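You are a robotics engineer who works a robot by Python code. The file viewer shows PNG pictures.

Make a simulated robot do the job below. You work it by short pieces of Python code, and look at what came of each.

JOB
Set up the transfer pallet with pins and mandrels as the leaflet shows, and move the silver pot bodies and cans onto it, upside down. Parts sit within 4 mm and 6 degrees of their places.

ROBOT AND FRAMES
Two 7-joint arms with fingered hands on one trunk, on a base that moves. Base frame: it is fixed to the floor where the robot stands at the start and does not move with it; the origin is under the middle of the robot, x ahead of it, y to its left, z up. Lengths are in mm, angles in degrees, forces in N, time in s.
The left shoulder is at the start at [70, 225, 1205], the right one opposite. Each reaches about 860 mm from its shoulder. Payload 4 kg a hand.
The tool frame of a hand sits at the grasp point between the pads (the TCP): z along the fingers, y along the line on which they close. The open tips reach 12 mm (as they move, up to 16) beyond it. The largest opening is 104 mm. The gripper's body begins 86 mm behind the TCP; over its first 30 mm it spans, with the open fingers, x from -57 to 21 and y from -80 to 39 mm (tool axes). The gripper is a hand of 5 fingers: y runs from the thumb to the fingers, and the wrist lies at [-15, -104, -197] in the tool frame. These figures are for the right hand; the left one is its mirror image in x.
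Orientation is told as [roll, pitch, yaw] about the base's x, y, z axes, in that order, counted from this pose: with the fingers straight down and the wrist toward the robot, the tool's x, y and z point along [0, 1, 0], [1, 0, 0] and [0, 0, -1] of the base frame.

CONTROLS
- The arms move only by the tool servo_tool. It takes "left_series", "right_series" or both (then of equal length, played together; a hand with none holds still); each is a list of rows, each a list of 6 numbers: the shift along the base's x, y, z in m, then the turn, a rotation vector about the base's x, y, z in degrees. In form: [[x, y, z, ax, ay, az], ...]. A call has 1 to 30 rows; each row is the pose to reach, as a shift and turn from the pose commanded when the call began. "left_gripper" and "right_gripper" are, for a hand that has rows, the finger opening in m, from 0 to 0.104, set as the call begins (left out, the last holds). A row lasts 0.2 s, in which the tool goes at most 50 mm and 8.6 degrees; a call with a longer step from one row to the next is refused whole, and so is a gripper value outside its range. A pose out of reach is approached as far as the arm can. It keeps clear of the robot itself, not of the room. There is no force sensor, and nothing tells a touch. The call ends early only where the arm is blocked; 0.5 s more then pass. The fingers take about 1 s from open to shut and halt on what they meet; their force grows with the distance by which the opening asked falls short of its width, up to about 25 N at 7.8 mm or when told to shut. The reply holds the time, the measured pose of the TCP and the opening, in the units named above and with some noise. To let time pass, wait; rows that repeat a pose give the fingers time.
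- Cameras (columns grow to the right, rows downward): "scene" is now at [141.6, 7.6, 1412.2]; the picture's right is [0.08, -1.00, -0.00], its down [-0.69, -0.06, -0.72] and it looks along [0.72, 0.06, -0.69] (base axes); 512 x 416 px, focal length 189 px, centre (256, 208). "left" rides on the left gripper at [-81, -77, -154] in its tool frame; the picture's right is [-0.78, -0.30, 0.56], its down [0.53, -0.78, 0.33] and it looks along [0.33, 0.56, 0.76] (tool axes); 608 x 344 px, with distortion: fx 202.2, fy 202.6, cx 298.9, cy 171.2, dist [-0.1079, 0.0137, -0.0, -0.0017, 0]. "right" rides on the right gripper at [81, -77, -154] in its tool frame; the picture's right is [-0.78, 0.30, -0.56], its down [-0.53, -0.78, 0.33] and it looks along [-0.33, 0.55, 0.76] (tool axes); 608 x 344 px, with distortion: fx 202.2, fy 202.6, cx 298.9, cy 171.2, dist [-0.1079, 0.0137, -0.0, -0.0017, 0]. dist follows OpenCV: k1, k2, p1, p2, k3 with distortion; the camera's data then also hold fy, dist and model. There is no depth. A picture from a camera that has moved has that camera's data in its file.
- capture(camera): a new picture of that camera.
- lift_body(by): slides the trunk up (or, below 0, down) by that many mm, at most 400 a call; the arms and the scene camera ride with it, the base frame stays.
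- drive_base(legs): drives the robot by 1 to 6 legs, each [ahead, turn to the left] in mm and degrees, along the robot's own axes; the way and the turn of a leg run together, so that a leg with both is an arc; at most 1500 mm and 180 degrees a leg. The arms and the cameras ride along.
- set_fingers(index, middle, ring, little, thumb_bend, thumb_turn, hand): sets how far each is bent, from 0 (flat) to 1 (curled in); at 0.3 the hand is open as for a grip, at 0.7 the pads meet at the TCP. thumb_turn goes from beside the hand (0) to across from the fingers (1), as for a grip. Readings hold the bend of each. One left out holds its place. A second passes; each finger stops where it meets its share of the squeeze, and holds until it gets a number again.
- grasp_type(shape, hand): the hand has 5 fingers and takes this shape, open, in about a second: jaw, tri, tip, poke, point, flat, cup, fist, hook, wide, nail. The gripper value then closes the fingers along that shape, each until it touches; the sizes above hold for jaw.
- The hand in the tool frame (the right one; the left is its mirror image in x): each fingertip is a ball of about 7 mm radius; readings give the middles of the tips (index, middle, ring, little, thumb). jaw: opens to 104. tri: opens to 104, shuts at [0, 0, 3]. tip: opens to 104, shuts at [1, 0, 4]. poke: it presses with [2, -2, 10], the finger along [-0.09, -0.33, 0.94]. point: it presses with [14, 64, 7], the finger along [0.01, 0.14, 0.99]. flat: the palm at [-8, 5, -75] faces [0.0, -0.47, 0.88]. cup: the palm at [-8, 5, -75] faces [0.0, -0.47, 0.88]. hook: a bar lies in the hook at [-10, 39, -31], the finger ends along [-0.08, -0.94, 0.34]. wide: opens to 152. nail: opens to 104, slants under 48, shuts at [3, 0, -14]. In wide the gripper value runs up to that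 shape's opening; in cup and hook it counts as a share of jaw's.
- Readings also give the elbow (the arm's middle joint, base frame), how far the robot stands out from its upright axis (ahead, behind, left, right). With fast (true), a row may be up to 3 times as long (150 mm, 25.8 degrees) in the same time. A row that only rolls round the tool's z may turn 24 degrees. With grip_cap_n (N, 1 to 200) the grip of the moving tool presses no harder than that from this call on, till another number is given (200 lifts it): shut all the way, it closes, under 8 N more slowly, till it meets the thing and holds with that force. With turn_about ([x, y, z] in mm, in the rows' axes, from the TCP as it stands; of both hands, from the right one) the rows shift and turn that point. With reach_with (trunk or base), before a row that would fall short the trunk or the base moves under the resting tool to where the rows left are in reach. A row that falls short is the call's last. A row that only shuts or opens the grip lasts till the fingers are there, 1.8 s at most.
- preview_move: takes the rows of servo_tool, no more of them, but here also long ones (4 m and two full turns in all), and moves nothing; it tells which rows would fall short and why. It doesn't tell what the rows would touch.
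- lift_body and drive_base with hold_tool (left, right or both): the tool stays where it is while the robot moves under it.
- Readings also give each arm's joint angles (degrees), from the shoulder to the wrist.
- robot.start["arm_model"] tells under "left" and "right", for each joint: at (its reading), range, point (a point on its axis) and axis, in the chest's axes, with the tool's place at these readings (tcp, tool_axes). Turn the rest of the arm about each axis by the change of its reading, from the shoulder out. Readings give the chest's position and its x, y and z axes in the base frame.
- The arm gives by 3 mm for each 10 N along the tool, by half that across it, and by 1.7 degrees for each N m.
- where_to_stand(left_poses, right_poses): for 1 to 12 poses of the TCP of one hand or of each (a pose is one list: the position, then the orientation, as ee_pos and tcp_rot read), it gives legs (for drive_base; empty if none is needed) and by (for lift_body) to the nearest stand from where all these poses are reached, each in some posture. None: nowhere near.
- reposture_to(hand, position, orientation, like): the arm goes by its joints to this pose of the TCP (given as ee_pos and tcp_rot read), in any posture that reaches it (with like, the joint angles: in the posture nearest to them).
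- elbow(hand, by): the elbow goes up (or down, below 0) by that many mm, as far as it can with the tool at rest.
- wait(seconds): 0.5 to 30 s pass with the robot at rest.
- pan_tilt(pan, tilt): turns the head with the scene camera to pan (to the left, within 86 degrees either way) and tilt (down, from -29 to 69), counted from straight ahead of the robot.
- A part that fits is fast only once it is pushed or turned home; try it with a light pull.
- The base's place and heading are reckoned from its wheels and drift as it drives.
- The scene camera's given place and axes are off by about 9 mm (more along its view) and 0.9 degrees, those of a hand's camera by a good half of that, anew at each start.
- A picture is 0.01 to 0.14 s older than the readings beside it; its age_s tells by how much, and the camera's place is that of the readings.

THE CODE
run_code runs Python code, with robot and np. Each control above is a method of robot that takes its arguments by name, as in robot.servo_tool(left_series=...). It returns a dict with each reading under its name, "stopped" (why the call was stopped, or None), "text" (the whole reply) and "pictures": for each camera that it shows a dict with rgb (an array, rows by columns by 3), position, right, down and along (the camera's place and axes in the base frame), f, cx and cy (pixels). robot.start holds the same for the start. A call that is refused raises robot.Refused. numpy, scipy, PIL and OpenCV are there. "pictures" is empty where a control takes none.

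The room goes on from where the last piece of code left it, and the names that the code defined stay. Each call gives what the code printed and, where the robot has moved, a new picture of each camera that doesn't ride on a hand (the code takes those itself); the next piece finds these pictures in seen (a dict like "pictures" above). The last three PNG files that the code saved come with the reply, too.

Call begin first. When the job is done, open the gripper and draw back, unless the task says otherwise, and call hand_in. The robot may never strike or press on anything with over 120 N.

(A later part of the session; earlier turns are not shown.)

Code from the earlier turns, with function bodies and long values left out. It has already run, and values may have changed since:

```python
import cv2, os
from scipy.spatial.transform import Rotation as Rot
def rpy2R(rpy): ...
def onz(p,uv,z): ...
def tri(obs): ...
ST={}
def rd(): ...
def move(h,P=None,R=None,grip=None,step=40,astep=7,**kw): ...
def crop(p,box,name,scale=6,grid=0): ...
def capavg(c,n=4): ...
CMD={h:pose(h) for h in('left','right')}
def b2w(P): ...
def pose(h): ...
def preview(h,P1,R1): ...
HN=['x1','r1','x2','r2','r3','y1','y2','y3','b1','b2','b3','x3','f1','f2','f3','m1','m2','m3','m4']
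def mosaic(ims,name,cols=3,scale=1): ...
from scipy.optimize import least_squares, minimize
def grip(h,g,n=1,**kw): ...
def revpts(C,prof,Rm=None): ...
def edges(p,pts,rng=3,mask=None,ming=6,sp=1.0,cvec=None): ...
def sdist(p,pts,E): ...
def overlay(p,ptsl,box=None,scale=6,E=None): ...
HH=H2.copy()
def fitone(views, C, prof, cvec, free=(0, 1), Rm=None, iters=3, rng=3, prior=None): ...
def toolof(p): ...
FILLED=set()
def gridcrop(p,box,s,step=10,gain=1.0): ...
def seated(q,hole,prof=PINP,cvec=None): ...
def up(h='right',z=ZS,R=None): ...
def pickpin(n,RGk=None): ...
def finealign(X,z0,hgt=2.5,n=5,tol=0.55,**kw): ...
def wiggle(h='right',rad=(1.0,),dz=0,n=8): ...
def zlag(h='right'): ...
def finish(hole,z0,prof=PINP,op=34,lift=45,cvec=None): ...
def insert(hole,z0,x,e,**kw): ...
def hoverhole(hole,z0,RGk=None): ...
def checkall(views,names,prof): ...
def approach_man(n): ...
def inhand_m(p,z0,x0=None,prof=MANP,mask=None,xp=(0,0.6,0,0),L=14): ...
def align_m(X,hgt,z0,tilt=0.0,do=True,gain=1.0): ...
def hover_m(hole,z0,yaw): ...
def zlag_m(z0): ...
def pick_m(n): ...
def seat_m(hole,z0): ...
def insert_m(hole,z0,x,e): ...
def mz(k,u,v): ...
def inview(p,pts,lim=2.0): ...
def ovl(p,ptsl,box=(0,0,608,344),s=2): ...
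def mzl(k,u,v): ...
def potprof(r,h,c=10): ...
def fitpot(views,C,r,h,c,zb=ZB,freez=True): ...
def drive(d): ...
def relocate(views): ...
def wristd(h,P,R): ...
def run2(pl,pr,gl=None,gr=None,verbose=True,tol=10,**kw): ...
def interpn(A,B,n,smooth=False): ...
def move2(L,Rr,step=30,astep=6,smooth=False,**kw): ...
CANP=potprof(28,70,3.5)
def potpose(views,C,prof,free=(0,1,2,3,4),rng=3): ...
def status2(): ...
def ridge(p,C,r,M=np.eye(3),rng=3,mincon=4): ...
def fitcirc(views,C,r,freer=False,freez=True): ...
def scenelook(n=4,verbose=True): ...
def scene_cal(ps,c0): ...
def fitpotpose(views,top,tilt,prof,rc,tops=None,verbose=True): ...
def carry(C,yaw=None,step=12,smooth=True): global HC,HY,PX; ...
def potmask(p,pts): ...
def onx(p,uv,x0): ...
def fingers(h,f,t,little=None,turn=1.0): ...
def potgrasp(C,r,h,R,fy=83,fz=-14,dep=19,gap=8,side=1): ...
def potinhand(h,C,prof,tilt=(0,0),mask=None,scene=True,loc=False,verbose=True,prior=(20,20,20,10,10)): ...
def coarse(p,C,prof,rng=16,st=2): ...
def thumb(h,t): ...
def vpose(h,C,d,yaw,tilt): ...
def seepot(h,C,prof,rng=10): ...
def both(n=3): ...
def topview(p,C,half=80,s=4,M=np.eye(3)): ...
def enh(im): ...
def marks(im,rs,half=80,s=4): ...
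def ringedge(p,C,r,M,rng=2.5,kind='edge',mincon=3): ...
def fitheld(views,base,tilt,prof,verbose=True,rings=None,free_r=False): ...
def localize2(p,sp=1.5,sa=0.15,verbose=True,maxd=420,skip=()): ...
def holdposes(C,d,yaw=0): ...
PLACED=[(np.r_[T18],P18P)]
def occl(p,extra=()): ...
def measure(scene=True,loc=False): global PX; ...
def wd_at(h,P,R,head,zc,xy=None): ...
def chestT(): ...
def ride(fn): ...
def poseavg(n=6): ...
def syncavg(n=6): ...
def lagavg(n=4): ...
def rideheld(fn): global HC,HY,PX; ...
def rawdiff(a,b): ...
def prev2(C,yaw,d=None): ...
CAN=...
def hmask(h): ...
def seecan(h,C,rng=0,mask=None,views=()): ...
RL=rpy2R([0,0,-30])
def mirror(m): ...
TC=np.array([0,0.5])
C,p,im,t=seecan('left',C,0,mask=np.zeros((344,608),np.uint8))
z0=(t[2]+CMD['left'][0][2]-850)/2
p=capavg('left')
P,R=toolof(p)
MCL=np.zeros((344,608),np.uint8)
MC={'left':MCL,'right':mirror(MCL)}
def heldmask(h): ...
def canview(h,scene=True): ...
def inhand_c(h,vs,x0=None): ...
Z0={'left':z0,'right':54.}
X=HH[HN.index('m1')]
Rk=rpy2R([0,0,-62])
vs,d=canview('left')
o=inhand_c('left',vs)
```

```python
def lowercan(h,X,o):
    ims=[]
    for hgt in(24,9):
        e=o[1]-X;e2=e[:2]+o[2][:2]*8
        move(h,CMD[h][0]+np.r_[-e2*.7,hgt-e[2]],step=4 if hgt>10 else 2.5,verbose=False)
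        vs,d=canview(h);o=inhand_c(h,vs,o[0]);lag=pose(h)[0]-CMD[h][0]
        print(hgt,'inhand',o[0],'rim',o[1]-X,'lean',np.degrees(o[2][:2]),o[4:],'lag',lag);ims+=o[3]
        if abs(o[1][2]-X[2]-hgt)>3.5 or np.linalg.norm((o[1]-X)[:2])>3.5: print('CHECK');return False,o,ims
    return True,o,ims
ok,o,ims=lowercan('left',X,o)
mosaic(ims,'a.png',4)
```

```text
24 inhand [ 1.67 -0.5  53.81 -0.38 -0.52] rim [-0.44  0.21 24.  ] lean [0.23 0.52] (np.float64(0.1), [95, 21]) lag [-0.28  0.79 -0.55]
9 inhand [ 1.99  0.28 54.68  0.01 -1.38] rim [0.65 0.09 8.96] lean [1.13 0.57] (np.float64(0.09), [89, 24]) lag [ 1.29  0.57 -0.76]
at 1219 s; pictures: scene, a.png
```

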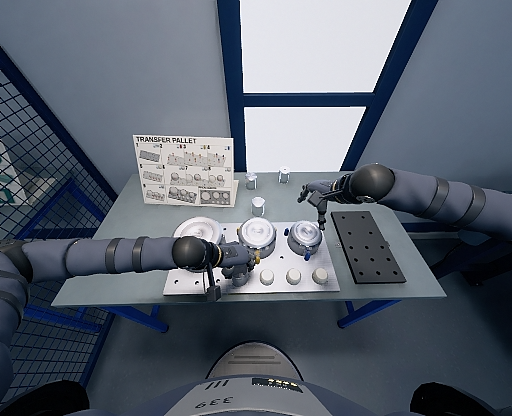

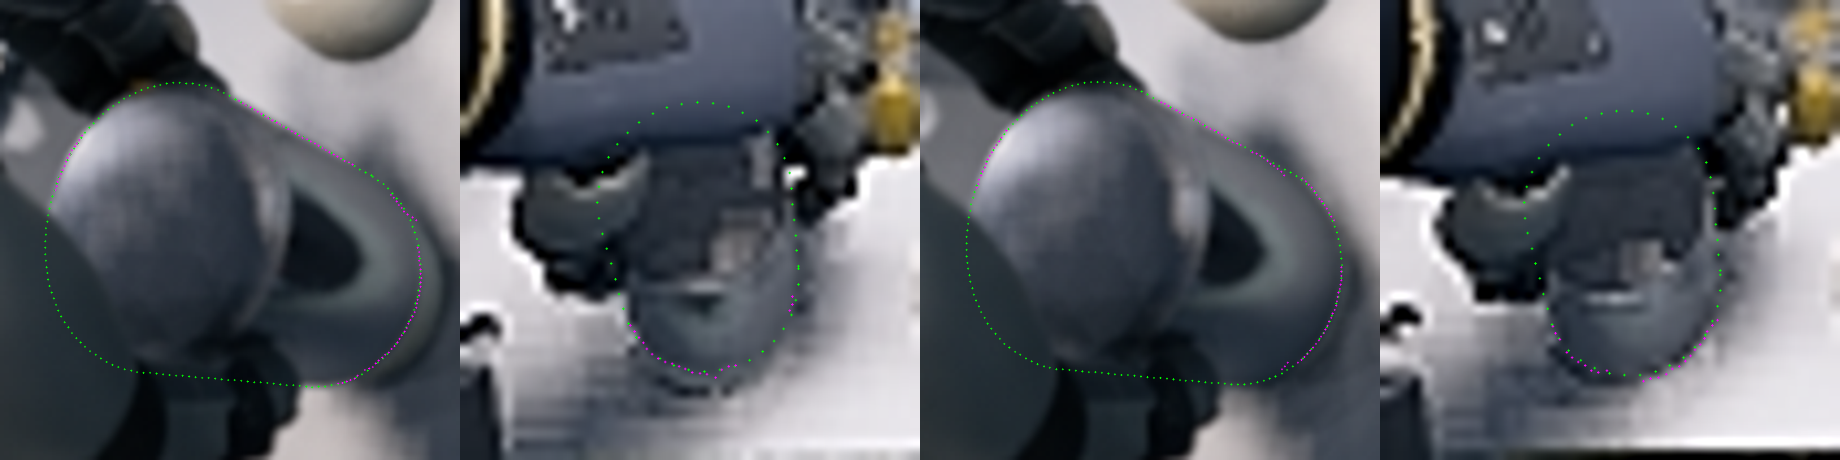

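```python
def setcan(h,X,o):
    e=o[1]-X
    move(h,CMD[h][0]+np.r_[-e[:2]*.6,-e[2]-1.0],step=2,verbose=False)
    vs,d=canview(h);o=inhand_c(h,vs,o[0]);print('down inhand',o[0],'rim',o[1]-X,'lean',np.degrees(o[2][:2]),'lag',pose(h)[0]-CMD[h][0])
    assert o[1][2]-X[2]<2.5
    grip(h,70,6)
    move(h,CMD[h][0]+[0,0,50],step=7,verbose=False)
    return o[3]+checkcan(h,X)
def checkcan(h,X):
    rd();p=capavg(h);s=scenelook(3);vs=[]
    for v in(p,s):
        v['mask']=hmask(h) if v is p else None;m=v['mask'];v['mask']=occl(v,[(X,potprof(31,73,3))]);v,d=localize2(v,maxd=420 if v is p else 800,verbose=False);v['mask']=m;vs.append(v)
    r=fitone(vs,X,CANP,None,free=(0,1,2,3,4),rng=2,prior=[5,5,5,5,5]);print('seat',r[:3]);return [cv2.resize(i,(460,460)) for i in r[3]]
ims=setcan('left',X,o)
PLACED.append((X.copy(),CANP));FILLED.discard('m1')
mosaic(ims,'a.png',4)
```

```text
down inhand [ 1.58  0.07 54.34  0.36 -0.41] rim [ 0.27  0.21 -0.99] lean [ 0.35 -0.16] lag [-0.34  1.2   0.51]
seat (array([-0.16,  0.49, -2.33, -0.11, -0.03]), [148, 65], np.float64(0.19559046482595477))
at 1225 s; pictures: scene, a.png
```

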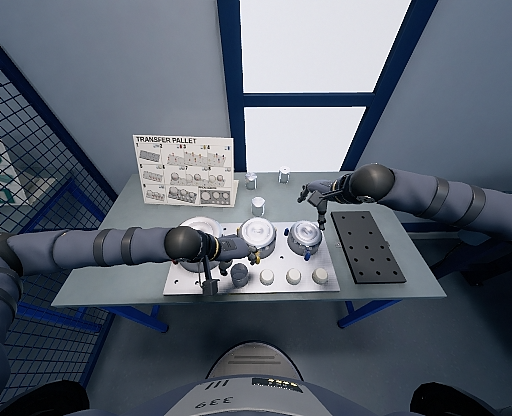

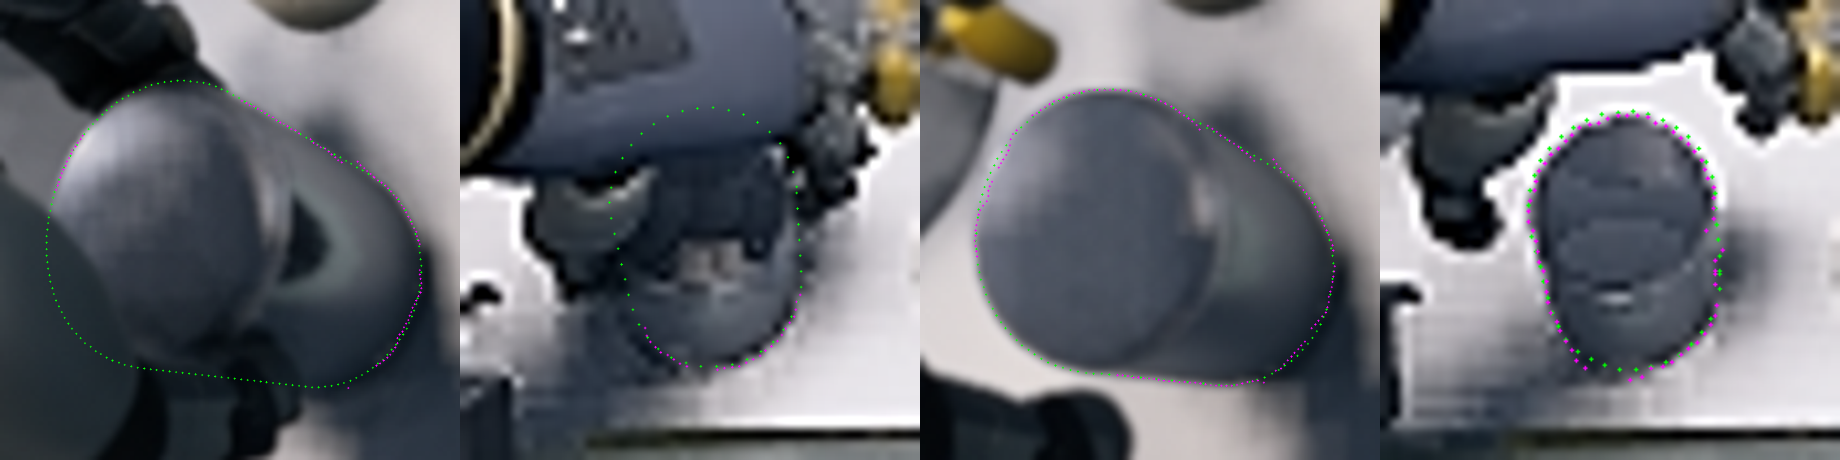

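```python
move('left',np.r_[CMD['left'][0][:2],1120],step=25,verbose=False)
move('left',[400,420,1150],[0,0,-30],step=40,verbose=False)
move('right',[560,-150,1130],[0,0,35],grip=84,verbose=False)
f,a=ride(lambda:robot.lift_body(by=-65))
f,a=ride(lambda:robot.drive_base(legs=[[60,0]]));syncavg(3)
def approachcan(h,C,yaw):
    R=rpy2R([0,0,yaw]);print('wristd',wristd(h,np.r_[C[:2],904],R))
    move(h,np.r_[C[:2],1040],R,grip=84,step=35,verbose=False)
    move(h,np.r_[C[:2],958],R,step=25,verbose=False)
    C,p,im0,t=seecan(h,C,7.5)
    return C,t,im0
def graspcan(h,C,t):
    R=CMD[h][1]
    move(h,CMD[h][0]+R@np.r_[t[:2]-TC,0],verbose=False)
    move(h,np.r_[CMD[h][0][:2],904],step=10,verbose=False)
    C,p,im,t=seecan(h,C,0,mask=MC[h])
    assert np.linalg.norm(t[:2]-TC)<5
    move(h,CMD[h][0]+R@np.r_[(t[:2]-TC)*.7,0],verbose=False)
    Z0[h]=(t[2]+CMD[h][0][2]-850)/2
    grip(h,0,6,grip_cap_n=15);rd();print(ST[h+'_finger_gap'],ST[h+'_fingertips'])
    move(h,CMD[h][0]+[0,0,15],step=3,verbose=False)
    move(h,CMD[h][0]+[0,0,25],step=8,verbose=False);rd();print(ST[h+'_finger_gap'],Z0[h])
    assert 43<ST[h+'_finger_gap']<54
    p=capavg(h);p['mask']=MC[h];o=inhand_c(h,[p]);print('inhand',o[0],o[4:])
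    return [cv2.resize(im,(460,460))]+o[3]
C,t,im0=approachcan('right',CAN['a'],35)
mosaic([im0],'a.png',1)
```

```text
None chest [  -0.4   -0.8 1256.2] turned 0.0 head -0.11
lag [ 2.55  1.65 -3.  ] [ 0.55  1.38 -2.  ] [[-8.9, 41.9, 3.5], [0.2, -41.9, 3.0], [8.3, 43.0, 7.3], [0.1, -27.5, 4.4]]
None chest [  59.57   -0.41 1257.5 ] turned 0.03 head -0.08
lag [ 2.84  1.73 -4.3 ] [-0.06  0.31 -4.8 ] [[-8.9, 41.9, 3.5], [0.2, -41.9, 3.0], [9.4, 49.1, 4.6], [-0.3, -50.2, 3.2]]
wristd 523
can [685.67 -14.31 850.  ] [131] 0.26 in tool [ -0.06   1.98 108.02]
at 1241 s; pictures: scene, a.png
```

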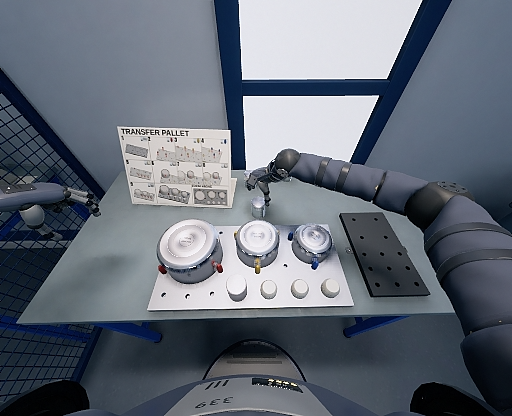

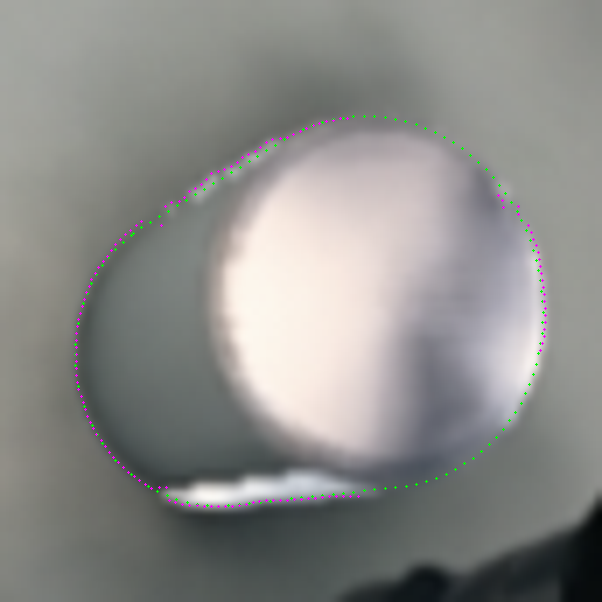

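```python
print(ST['right_fingertips'],ST['right_finger_gap'])
assert ST['right_finger_gap']>78
ims=graspcan('right',C,t)
def hovercan(h,m,yaw,back):
    move(h,np.r_[CMD[h][0][:2],1055],step=25,verbose=False)
    X=HH[HN.index(m)];Rk=rpy2R([0,0,yaw])
    if back: ride(lambda:robot.drive_base(legs=[[-back,0]]));syncavg(3)
    pv=preview(h,np.r_[X[:2],1055],Rk);print(wristd(h,np.r_[X[:2],1055],Rk),wristd(h,np.r_[X[:2],924],Rk),pv)
    assert 'every row' in pv
    move(h,np.r_[X[:2],1055],Rk,step=30,astep=5,verbose=False)
    move(h,np.r_[X[:2],903.3+Z0[h]+18],Rk,step=15,verbose=False)
    vs,d=canview(h);o=inhand_c(h,vs);print(d,'inhand',o[0],'rim',o[1]-X,'lean',np.degrees(o[2][:2]),o[4:])
    return X,o,vs
X,o,vs=hovercan('right','m2',62,60)
mosaic(ims+o[3],'a.png',4);mosaic([vs[0]],'b.png',1,2)
```

```text
[[9.4, 49.1, 4.6], [-9.0, 49.0, 3.6], [-25.8, -7.3, -56.8], [-35.8, -7.8, -61.8], [-0.3, -50.2, 3.2]] 83.5
can [686.65 -15.34 850.  ] [106] 0.15 in tool [ 1.34 -0.51 53.63]
47.6 [[8.7, 30.5, 3.8], [-8.5, 30.3, 3.8], [-24.8, -5.6, -65.5], [-37.2, -5.9, -69.8], [-0.5, -32.5, 2.4]]
47.6 53.81372640164176
inhand [ 1.22 -1.77 52.96 -1.38  1.23] (np.float64(0.2), [101])
None chest [   0.96   -0.77 1255.4 ] turned 0.01 head -0.07
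lag [-0.62 -2.   -0.67] [-3.27 -0.25  0.4 ] [[-8.9, 41.9, 3.5], [0.2, -41.9, 3.0], [8.7, 30.5, 3.8], [0.0, -33.5, 2.3]]
282 313 every row is in reach
[-1.14 -1.22 -1.19  0.02  0.06 -0.1 ] inhand [ 0.37  0.4  55.42  0.69  0.18] rim [-2.49  0.97 48.93] lean [0.69 0.54] (np.float64(0.1), [99, 36])
at 1260 s; pictures: scene, a.png, b.png
```

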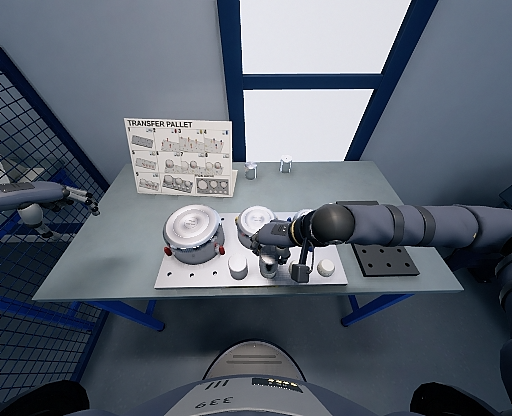

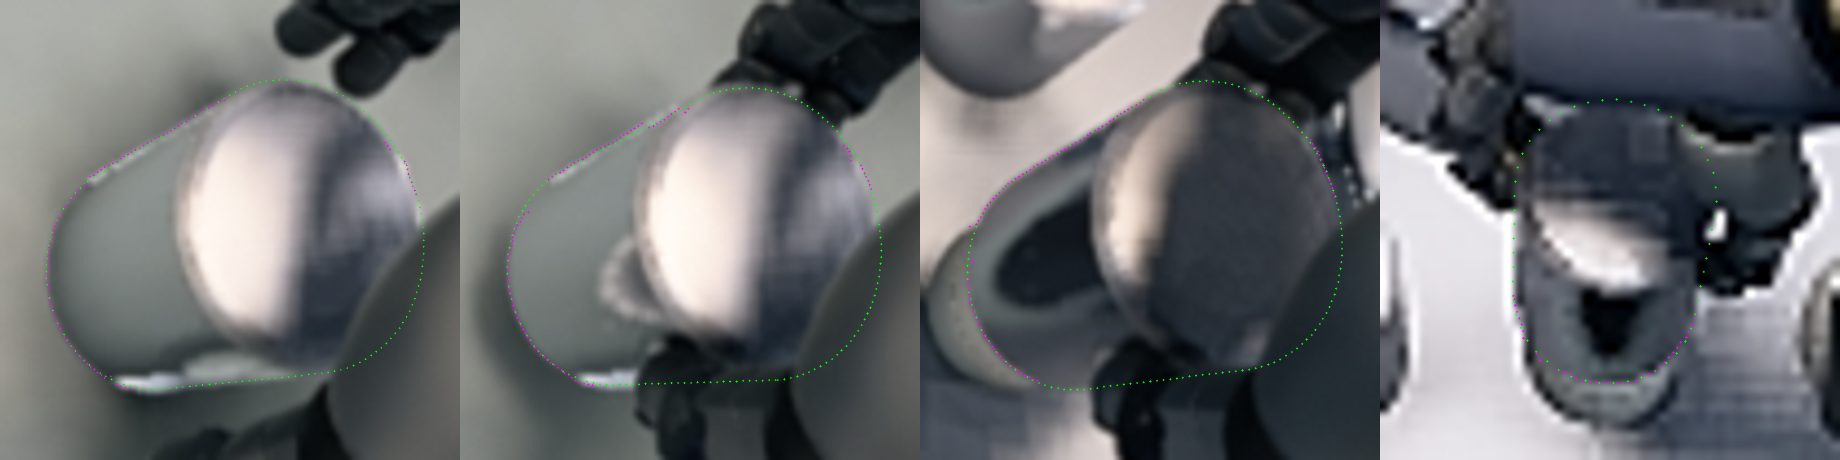

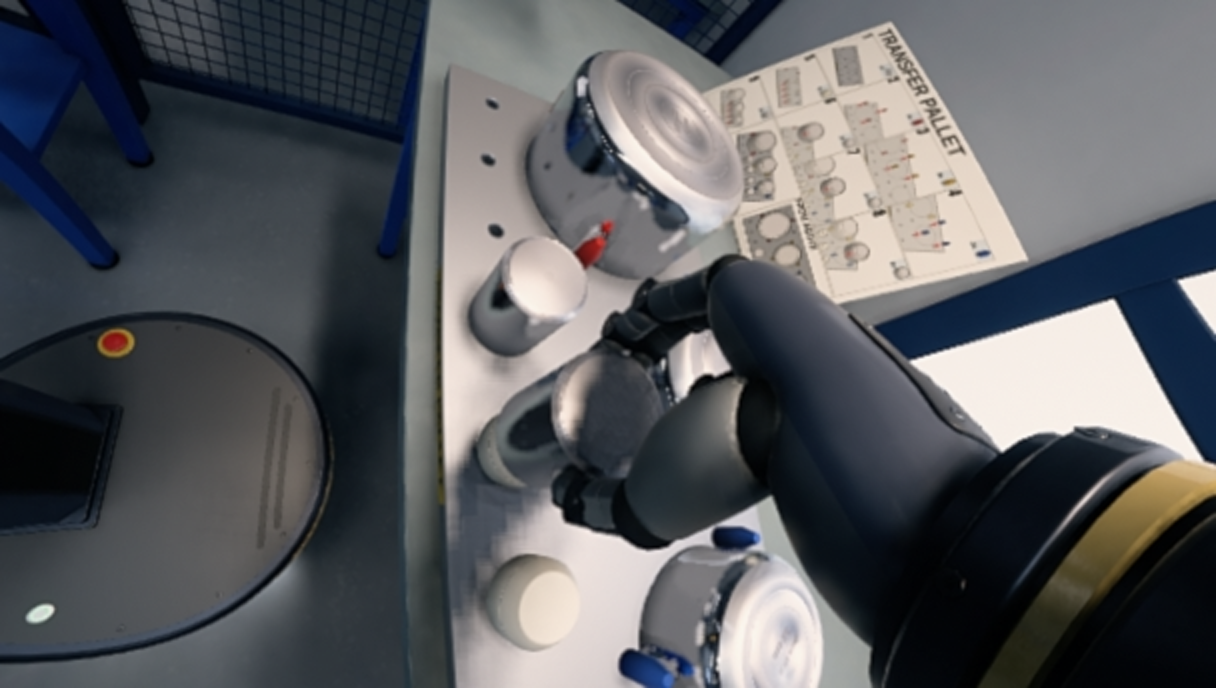

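```python
ok,o,ims=lowercan('right',X,o)
if ok:
    ims+=setcan('right',X,o);PLACED.append((X.copy(),CANP));FILLED.discard('m2')
mosaic(ims,'a.png',4)
```

```text
24 inhand [ 0.21  0.42 55.36  0.74  0.16] rim [ 0.05 -0.27 23.92] lean [0.62 0.45] (np.float64(0.12), [94, 31]) lag [-1.1   0.64 -0.08]
9 inhand [ 0.96 -0.83 54.87 -0.73 -0.86] rim [0.57 0.38 9.39] lean [-0.94 -0.39] (np.float64(0.07), [89, 31]) lag [-0.33  0.31  0.14]
down inhand [ 0.4   0.19 55.8  -0.25 -0.32] rim [ 0.53  0.35 -2.03] lean [-0.34 -0.22] lag [-0.18  1.32 -0.28]
seat (array([-0.43, -0.26, -1.34,  0.21, -1.06]), [135, 75], np.float64(0.1417281673155344))
at 1270 s; pictures: scene, a.png
```

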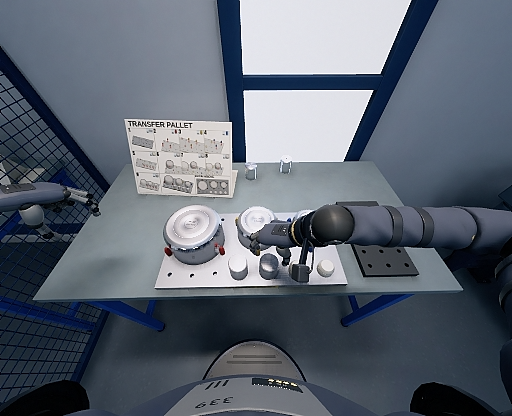

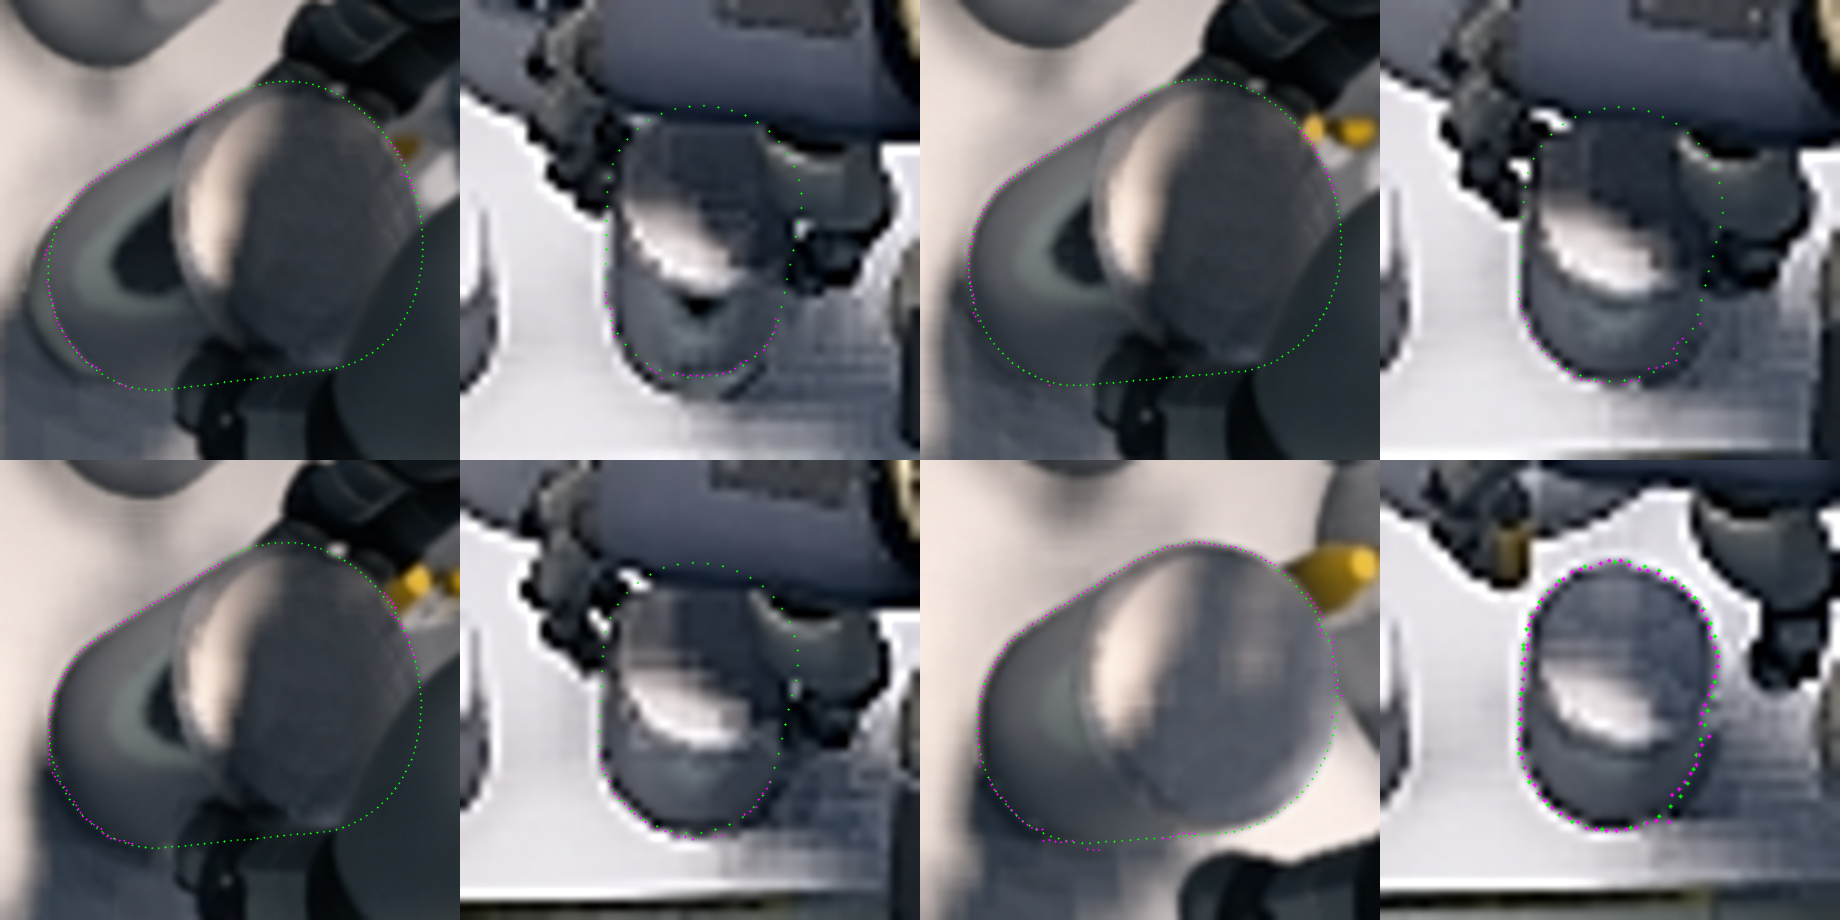

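```python
move('right',np.r_[CMD['right'][0][:2],1060],step=25,verbose=False)
move('right',[560,-160,1080],[0,0,25],grip=84,step=35,verbose=False)
s=scenelook(2)
print('wall foot',[onz(s,np.array(u),0) for u in[(440,205),(470,205)]],'table far edge',onz(s,np.array((310,162)),850))
mosaic([gridcrop(s,(330,130,512,260),5,gain=1.5)],'b.png',1)
f,a=ride(lambda:robot.drive_base(legs=[[180,0]]));syncavg(3)
pl,pr=both();mosaic([pl,pr],'a.png',2,1.5)
```

```text
wall foot [array([ 1429.22, -1904.62,     0.  ]), array([ 1431.61, -2216.53,     0.  ])] table far edge [ 970.78 -290.75  850.  ]
None chest [ 179.11    0.78 1256.5 ] turned -0.08 head -0.15
lag [-0.35 -0.86 -1.03] [-0.02 -0.52 -0.2 ] [[-8.9, 41.9, 3.5], [0.2, -41.9, 3.0], [9.1, 49.2, 4.2], [-0.3, -49.5, 2.7]]
at 1278 s; pictures: scene, b.png, a.png
```

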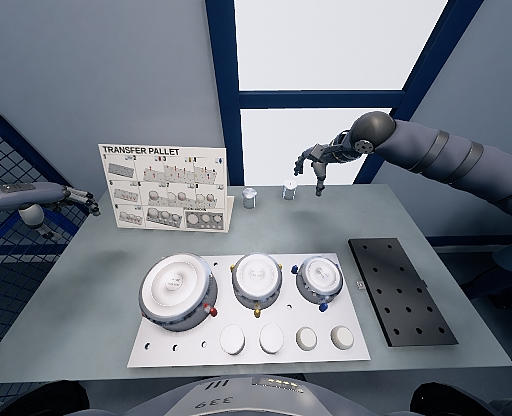

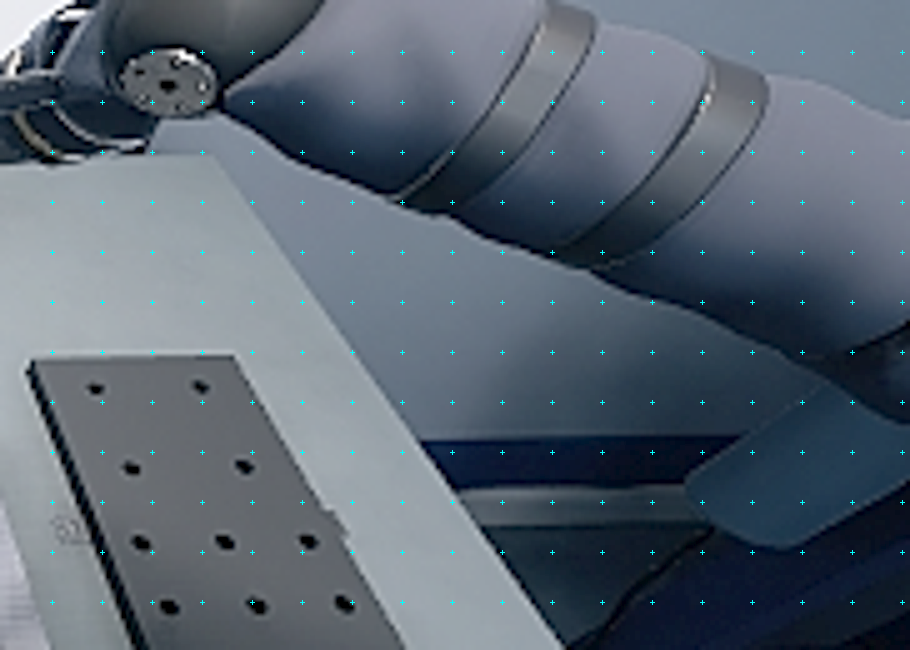

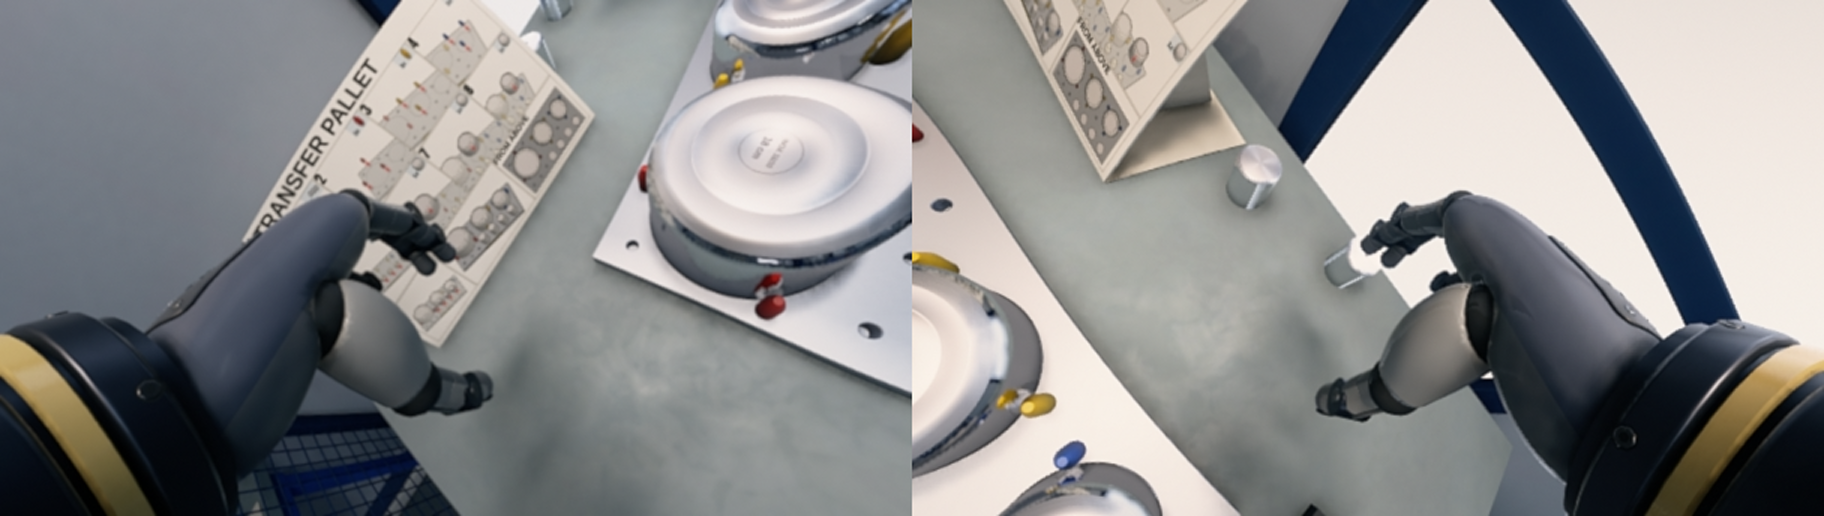

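```python
s2=scenelook(2)
print(onz(s,np.array((440,228)),0),tri([(s,(243,75)),(s2,(239,92))]))
assert onz(s,np.array((440,228)),0)[0]>1060
C,t,im0=approachcan('right',CAN['c'],22)
print(ST['right_elbow'],b2w(ST['right_elbow']),ST['right_finger_gap'])
mosaic([im0],'a.png',1)
```

```text
[ 1143.05 -1723.99     0.  ] (array([ 983.24,   46.54, 1231.57]), [0.5, 0.6])
wristd 585
can [ 905.44 -148.33  850.  ] [136] 0.23 in tool [  3.83   3.   107.59]
[747.6, -342.6, 1189.0] [ 544.34 -359.78 1189.  ] 85.2
at 1282 s; pictures: scene, a.png
```

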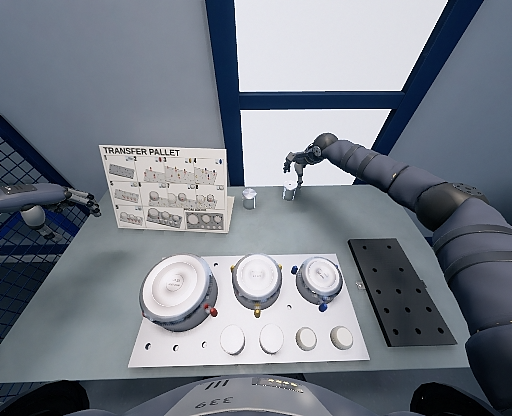

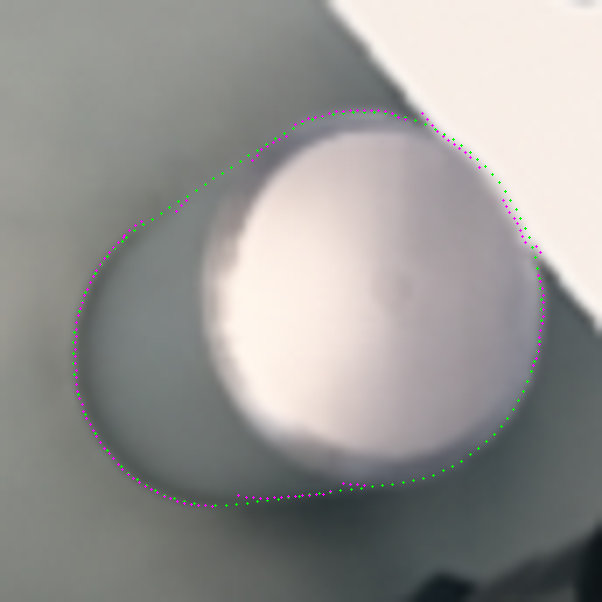

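```python
ims=graspcan('right',C,t)
move('right',np.r_[CMD['right'][0][:2]-[40,0],1055],step=25,verbose=False)
move('right',[720,-150,1055],[0,0,40],step=35,verbose=False)
X,o,vs=hovercan('right','m3',62,180)
mosaic(ims+o[3],'a.png',4);mosaic([vs[0]],'b.png',1,2)
```

```text
can [ 906.03 -148.29  850.  ] [88] 0.14 in tool [-0.19  1.14 52.58]
47.1 [[8.9, 30.5, 4.5], [-7.7, 28.8, 4.2], [-25.0, -5.4, -65.0], [-36.3, -5.9, -69.8], [0.7, -34.0, 3.8]]
47.2 53.29088534892293
inhand [ 0.08 -0.48 53.5   2.01  1.36] (np.float64(0.13), [73])
None chest [   3.06    1.13 1258.1 ] turned -0.09 head -0.25
lag [-0.13 -2.61  0.8 ] [-0.49 -3.15 -0.5 ] [[-8.9, 41.9, 3.5], [0.2, -41.9, 3.0], [8.9, 29.2, 3.8], [0.7, -34.0, 3.8]]
270 303 every row is in reach
[-2.01  0.67  0.09  0.03  0.09 -0.01] inhand [ 0.96 -1.37 54.87 -0.23 -0.3 ] rim [-2.89 -0.79 48.43] lean [-0.11 -0.25] (np.float64(0.14), [98, 27])
at 1304 s; pictures: scene, a.png, b.png
```

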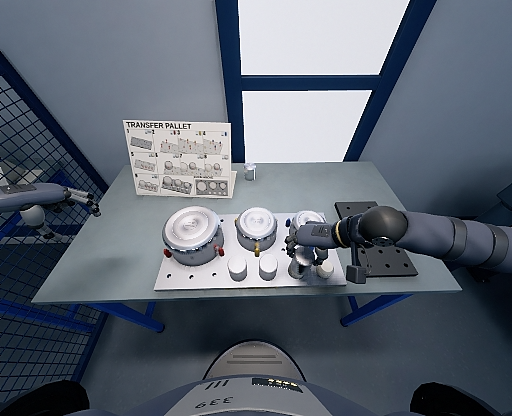

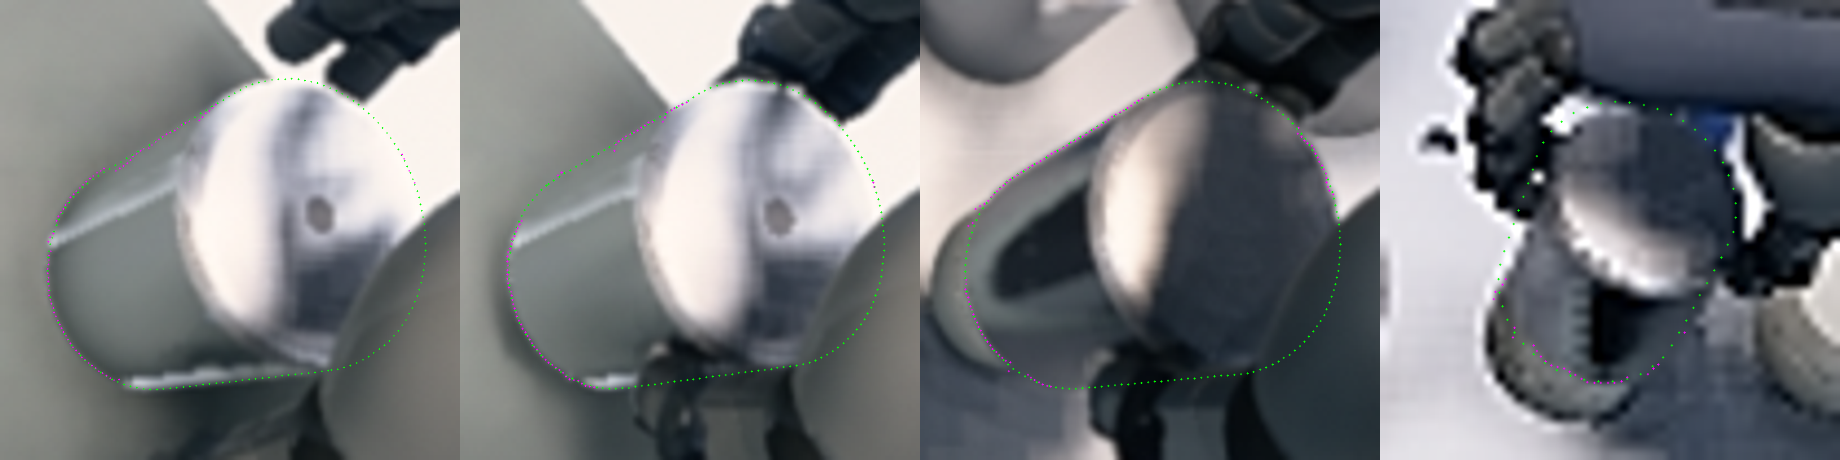

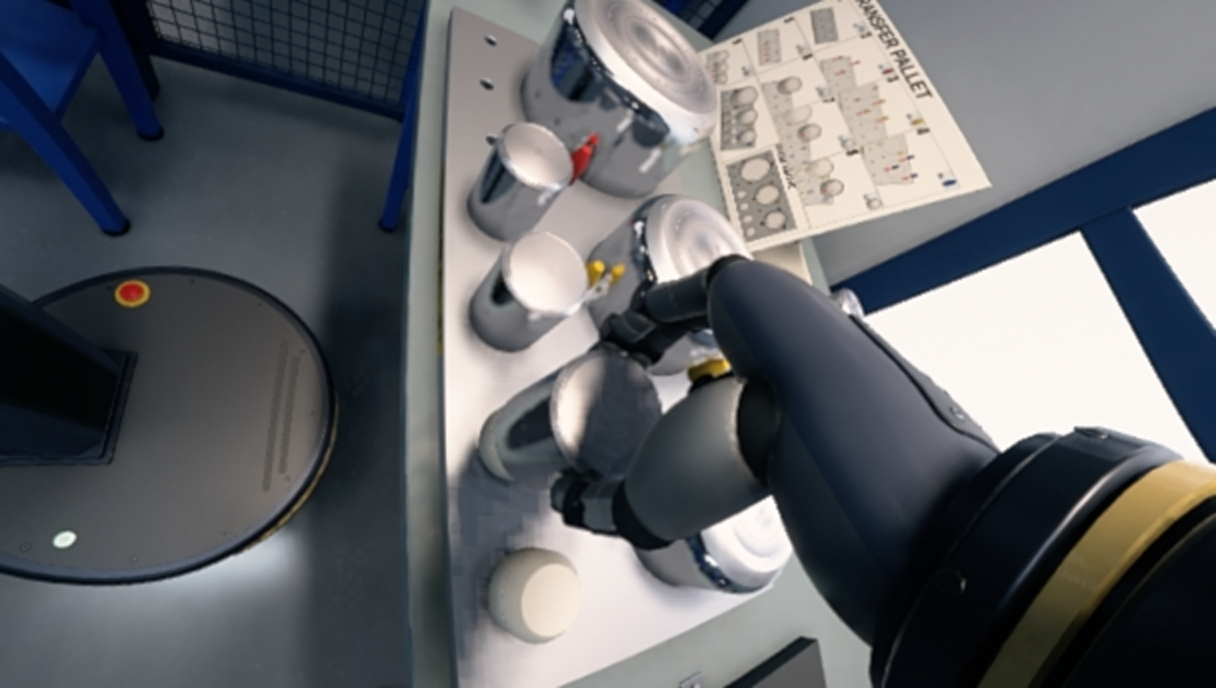

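```python
ok,o,ims=lowercan('right',X,o)
if ok:
    ims+=setcan('right',X,o);PLACED.append((X.copy(),CANP));FILLED.discard('m3')
mosaic(ims,'a.png',4)
```

```text
24 inhand [ 0.7  -0.76 55.67  0.27 -0.11] rim [ 0.26 -0.97 23.69] lean [0.31 0.15] (np.float64(0.12), [95, 10]) lag [-0.49  0.23  0.84]
9 inhand [ 0.54 -0.   56.13  0.38 -3.  ] rim [ 0.09 -0.27  7.64] lean [-2.22  1.64] (np.float64(0.13), [100, 33]) lag [ 0.32  1.68 -0.57]
down inhand [ 0.67 -0.69 55.35 -1.04 -3.73] rim [3.39 0.59 1.1 ] lean [-3.74  0.5 ] lag [-0.93  0.96  0.37]
seat (array([ 2.3 ,  0.17, -2.21,  0.29, -0.75]), [151, 71], np.float64(0.13577754959126764))
at 1315 s; pictures: scene, a.png
```

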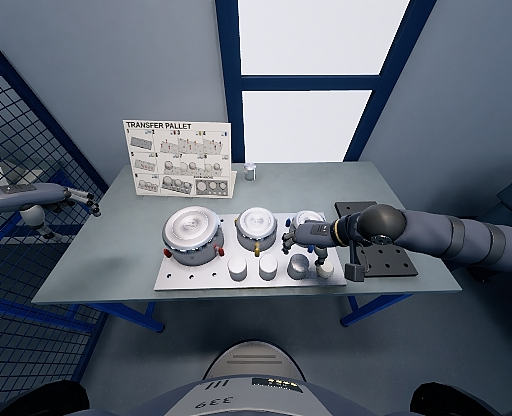

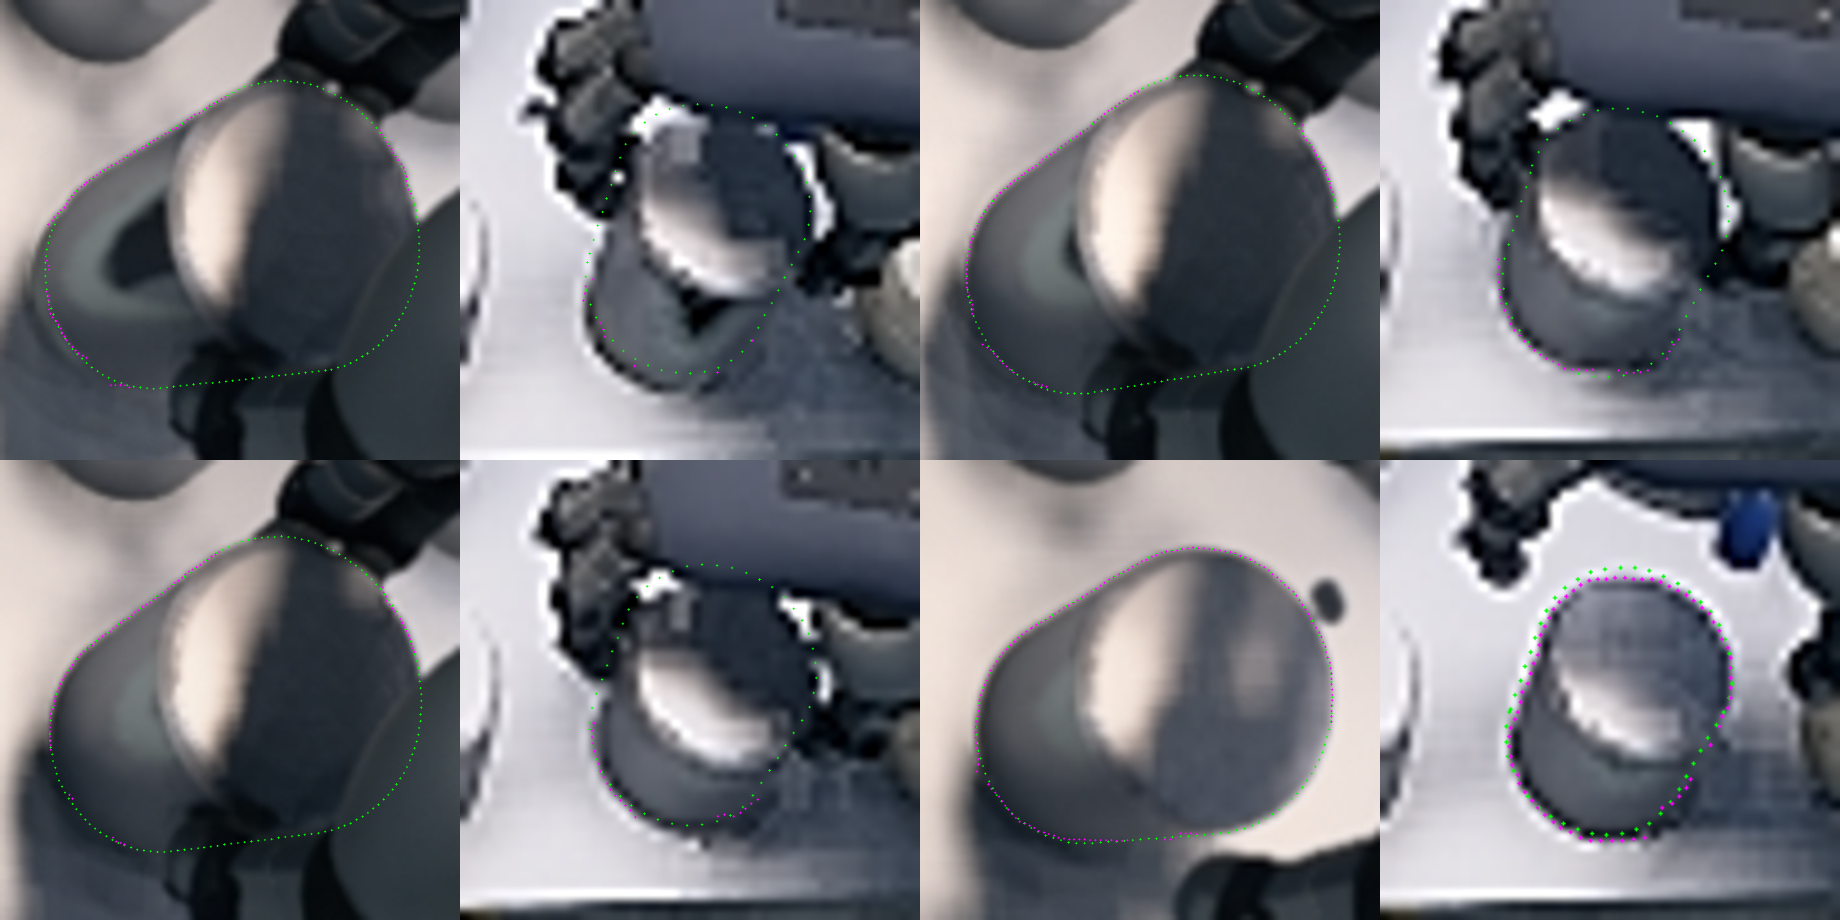

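```python
move('right',np.r_[CMD['right'][0][:2],1060],step=25,verbose=False)
move('right',[560,-110,1080],[0,0,45],grip=84,step=35,verbose=False)
f,a=ride(lambda:robot.drive_base(legs=[[180,0]]));syncavg(3)
R=rpy2R([0,0,45])
move('right',[850,-40,1010],R,step=30,verbose=False);rd()
p=capavg('right');s=scenelook(3)
mosaic([p],'a.png',1,2);mosaic([crop(s,(180,110,380,260),None,5)],'b.png',1)
```

```text
None chest [ 177.61    1.73 1257.5 ] turned 0.17 head -0.08
lag [-1.85 -1.58  0.  ] [-0.91  0.55  1.5 ] [[-8.9, 41.9, 3.5], [0.2, -41.9, 3.0], [9.6, 48.6, 3.9], [0.4, -49.1, 2.7]]
at 1325 s; pictures: scene, a.png, b.png
```

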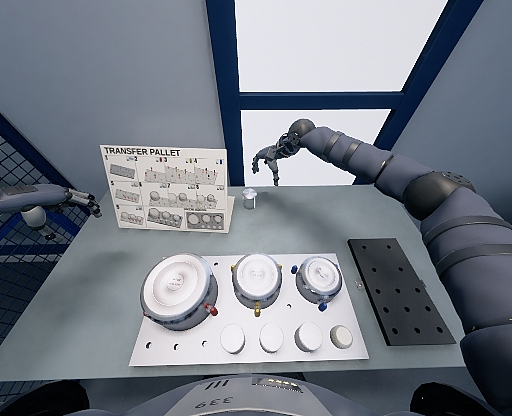

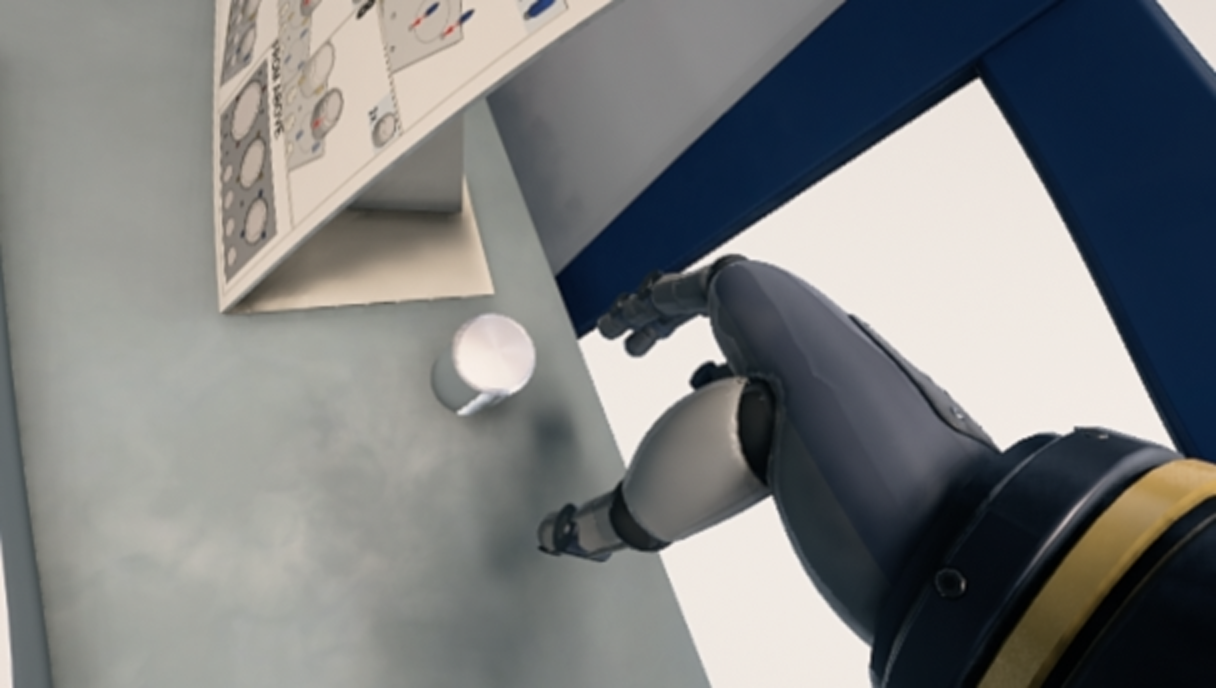

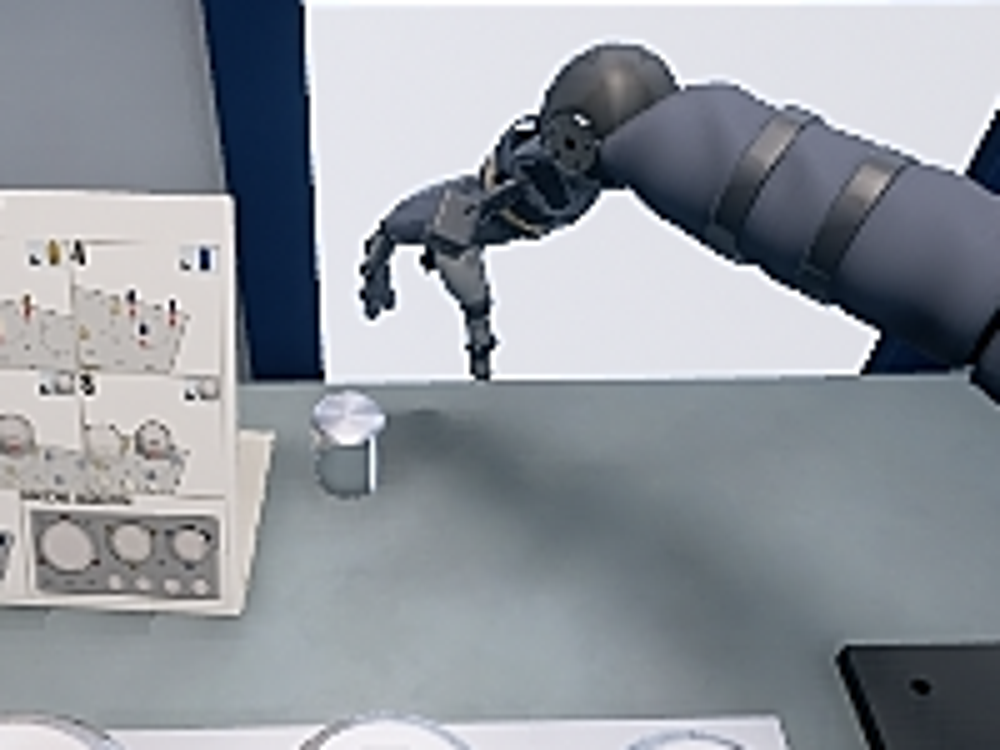

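```python
print('leaflet corner',onz(p,np.array((111,156)),850),onz(p,np.array((247,147)),850))
p['mask']=hmask('right');Cq=coarse(p,CAN['b'],CANP,7.5,st=1.5);print(Cq)
move('right',np.r_[Cq[:2],958],R,step=15,verbose=False)
C,p,im0,t=seecan('right',Cq,4.5)
ims=[cv2.resize(im0,(460,460))]+graspcan('right',C,t)
move('right',CMD['right'][0]+[0,-90,30],step=20,verbose=False)
move('right',[720,-200,1055],[0,0,50],step=30,verbose=False)
f,a=ride(lambda:robot.drive_base(legs=[[-180,0]]));syncavg(3)
X=HH[HN.index('m4')];Rk=rpy2R([0,0,62])
print(wristd('right',np.r_[X[:2],1030],Rk),preview('right',np.r_[X[:2],1040],Rk))
s=scenelook(4);s['mask']=occl(s);q,d=localize2(s,maxd=900)
mosaic(ims,'a.png',4)
```

```text
leaflet corner [709.08 102.99 850.  ] [901.65  90.98 850.  ]
[855.7  22.6 850. ]
can [854.61  23.13 850.  ] [149] 0.23 in tool [ -0.04  -2.45 107.42]
can [855.23  22.34 850.  ] [90] 0.15 in tool [ 0.21  1.11 53.66]
45.2 [[8.3, 27.4, 4.6], [-10.0, 25.8, 4.6], [-24.5, -5.6, -65.0], [-36.8, -5.7, -71.3], [0.2, -36.6, 3.1]]
45.2 53.83074451809682
inhand [-0.72 -1.87 55.38  3.57  3.91] (np.float64(0.19), [61])
None chest [   7.6    1.4 1257.1] turned -0.08 head -0.15
lag [-1.47 -0.11 -1.2 ] [ 0.39  2.69 -2.5 ] [[-8.9, 41.9, 3.5], [0.2, -41.9, 3.0], [8.3, 27.4, 4.6], [1.3, -37.0, 2.5]]
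287 every row is in reach
loc2 scene ['m4'] [] [-2.49 -2.07  0.01 -0.21  0.25 -0.18] 0.23
at 1344 s; pictures: scene, a.png
```

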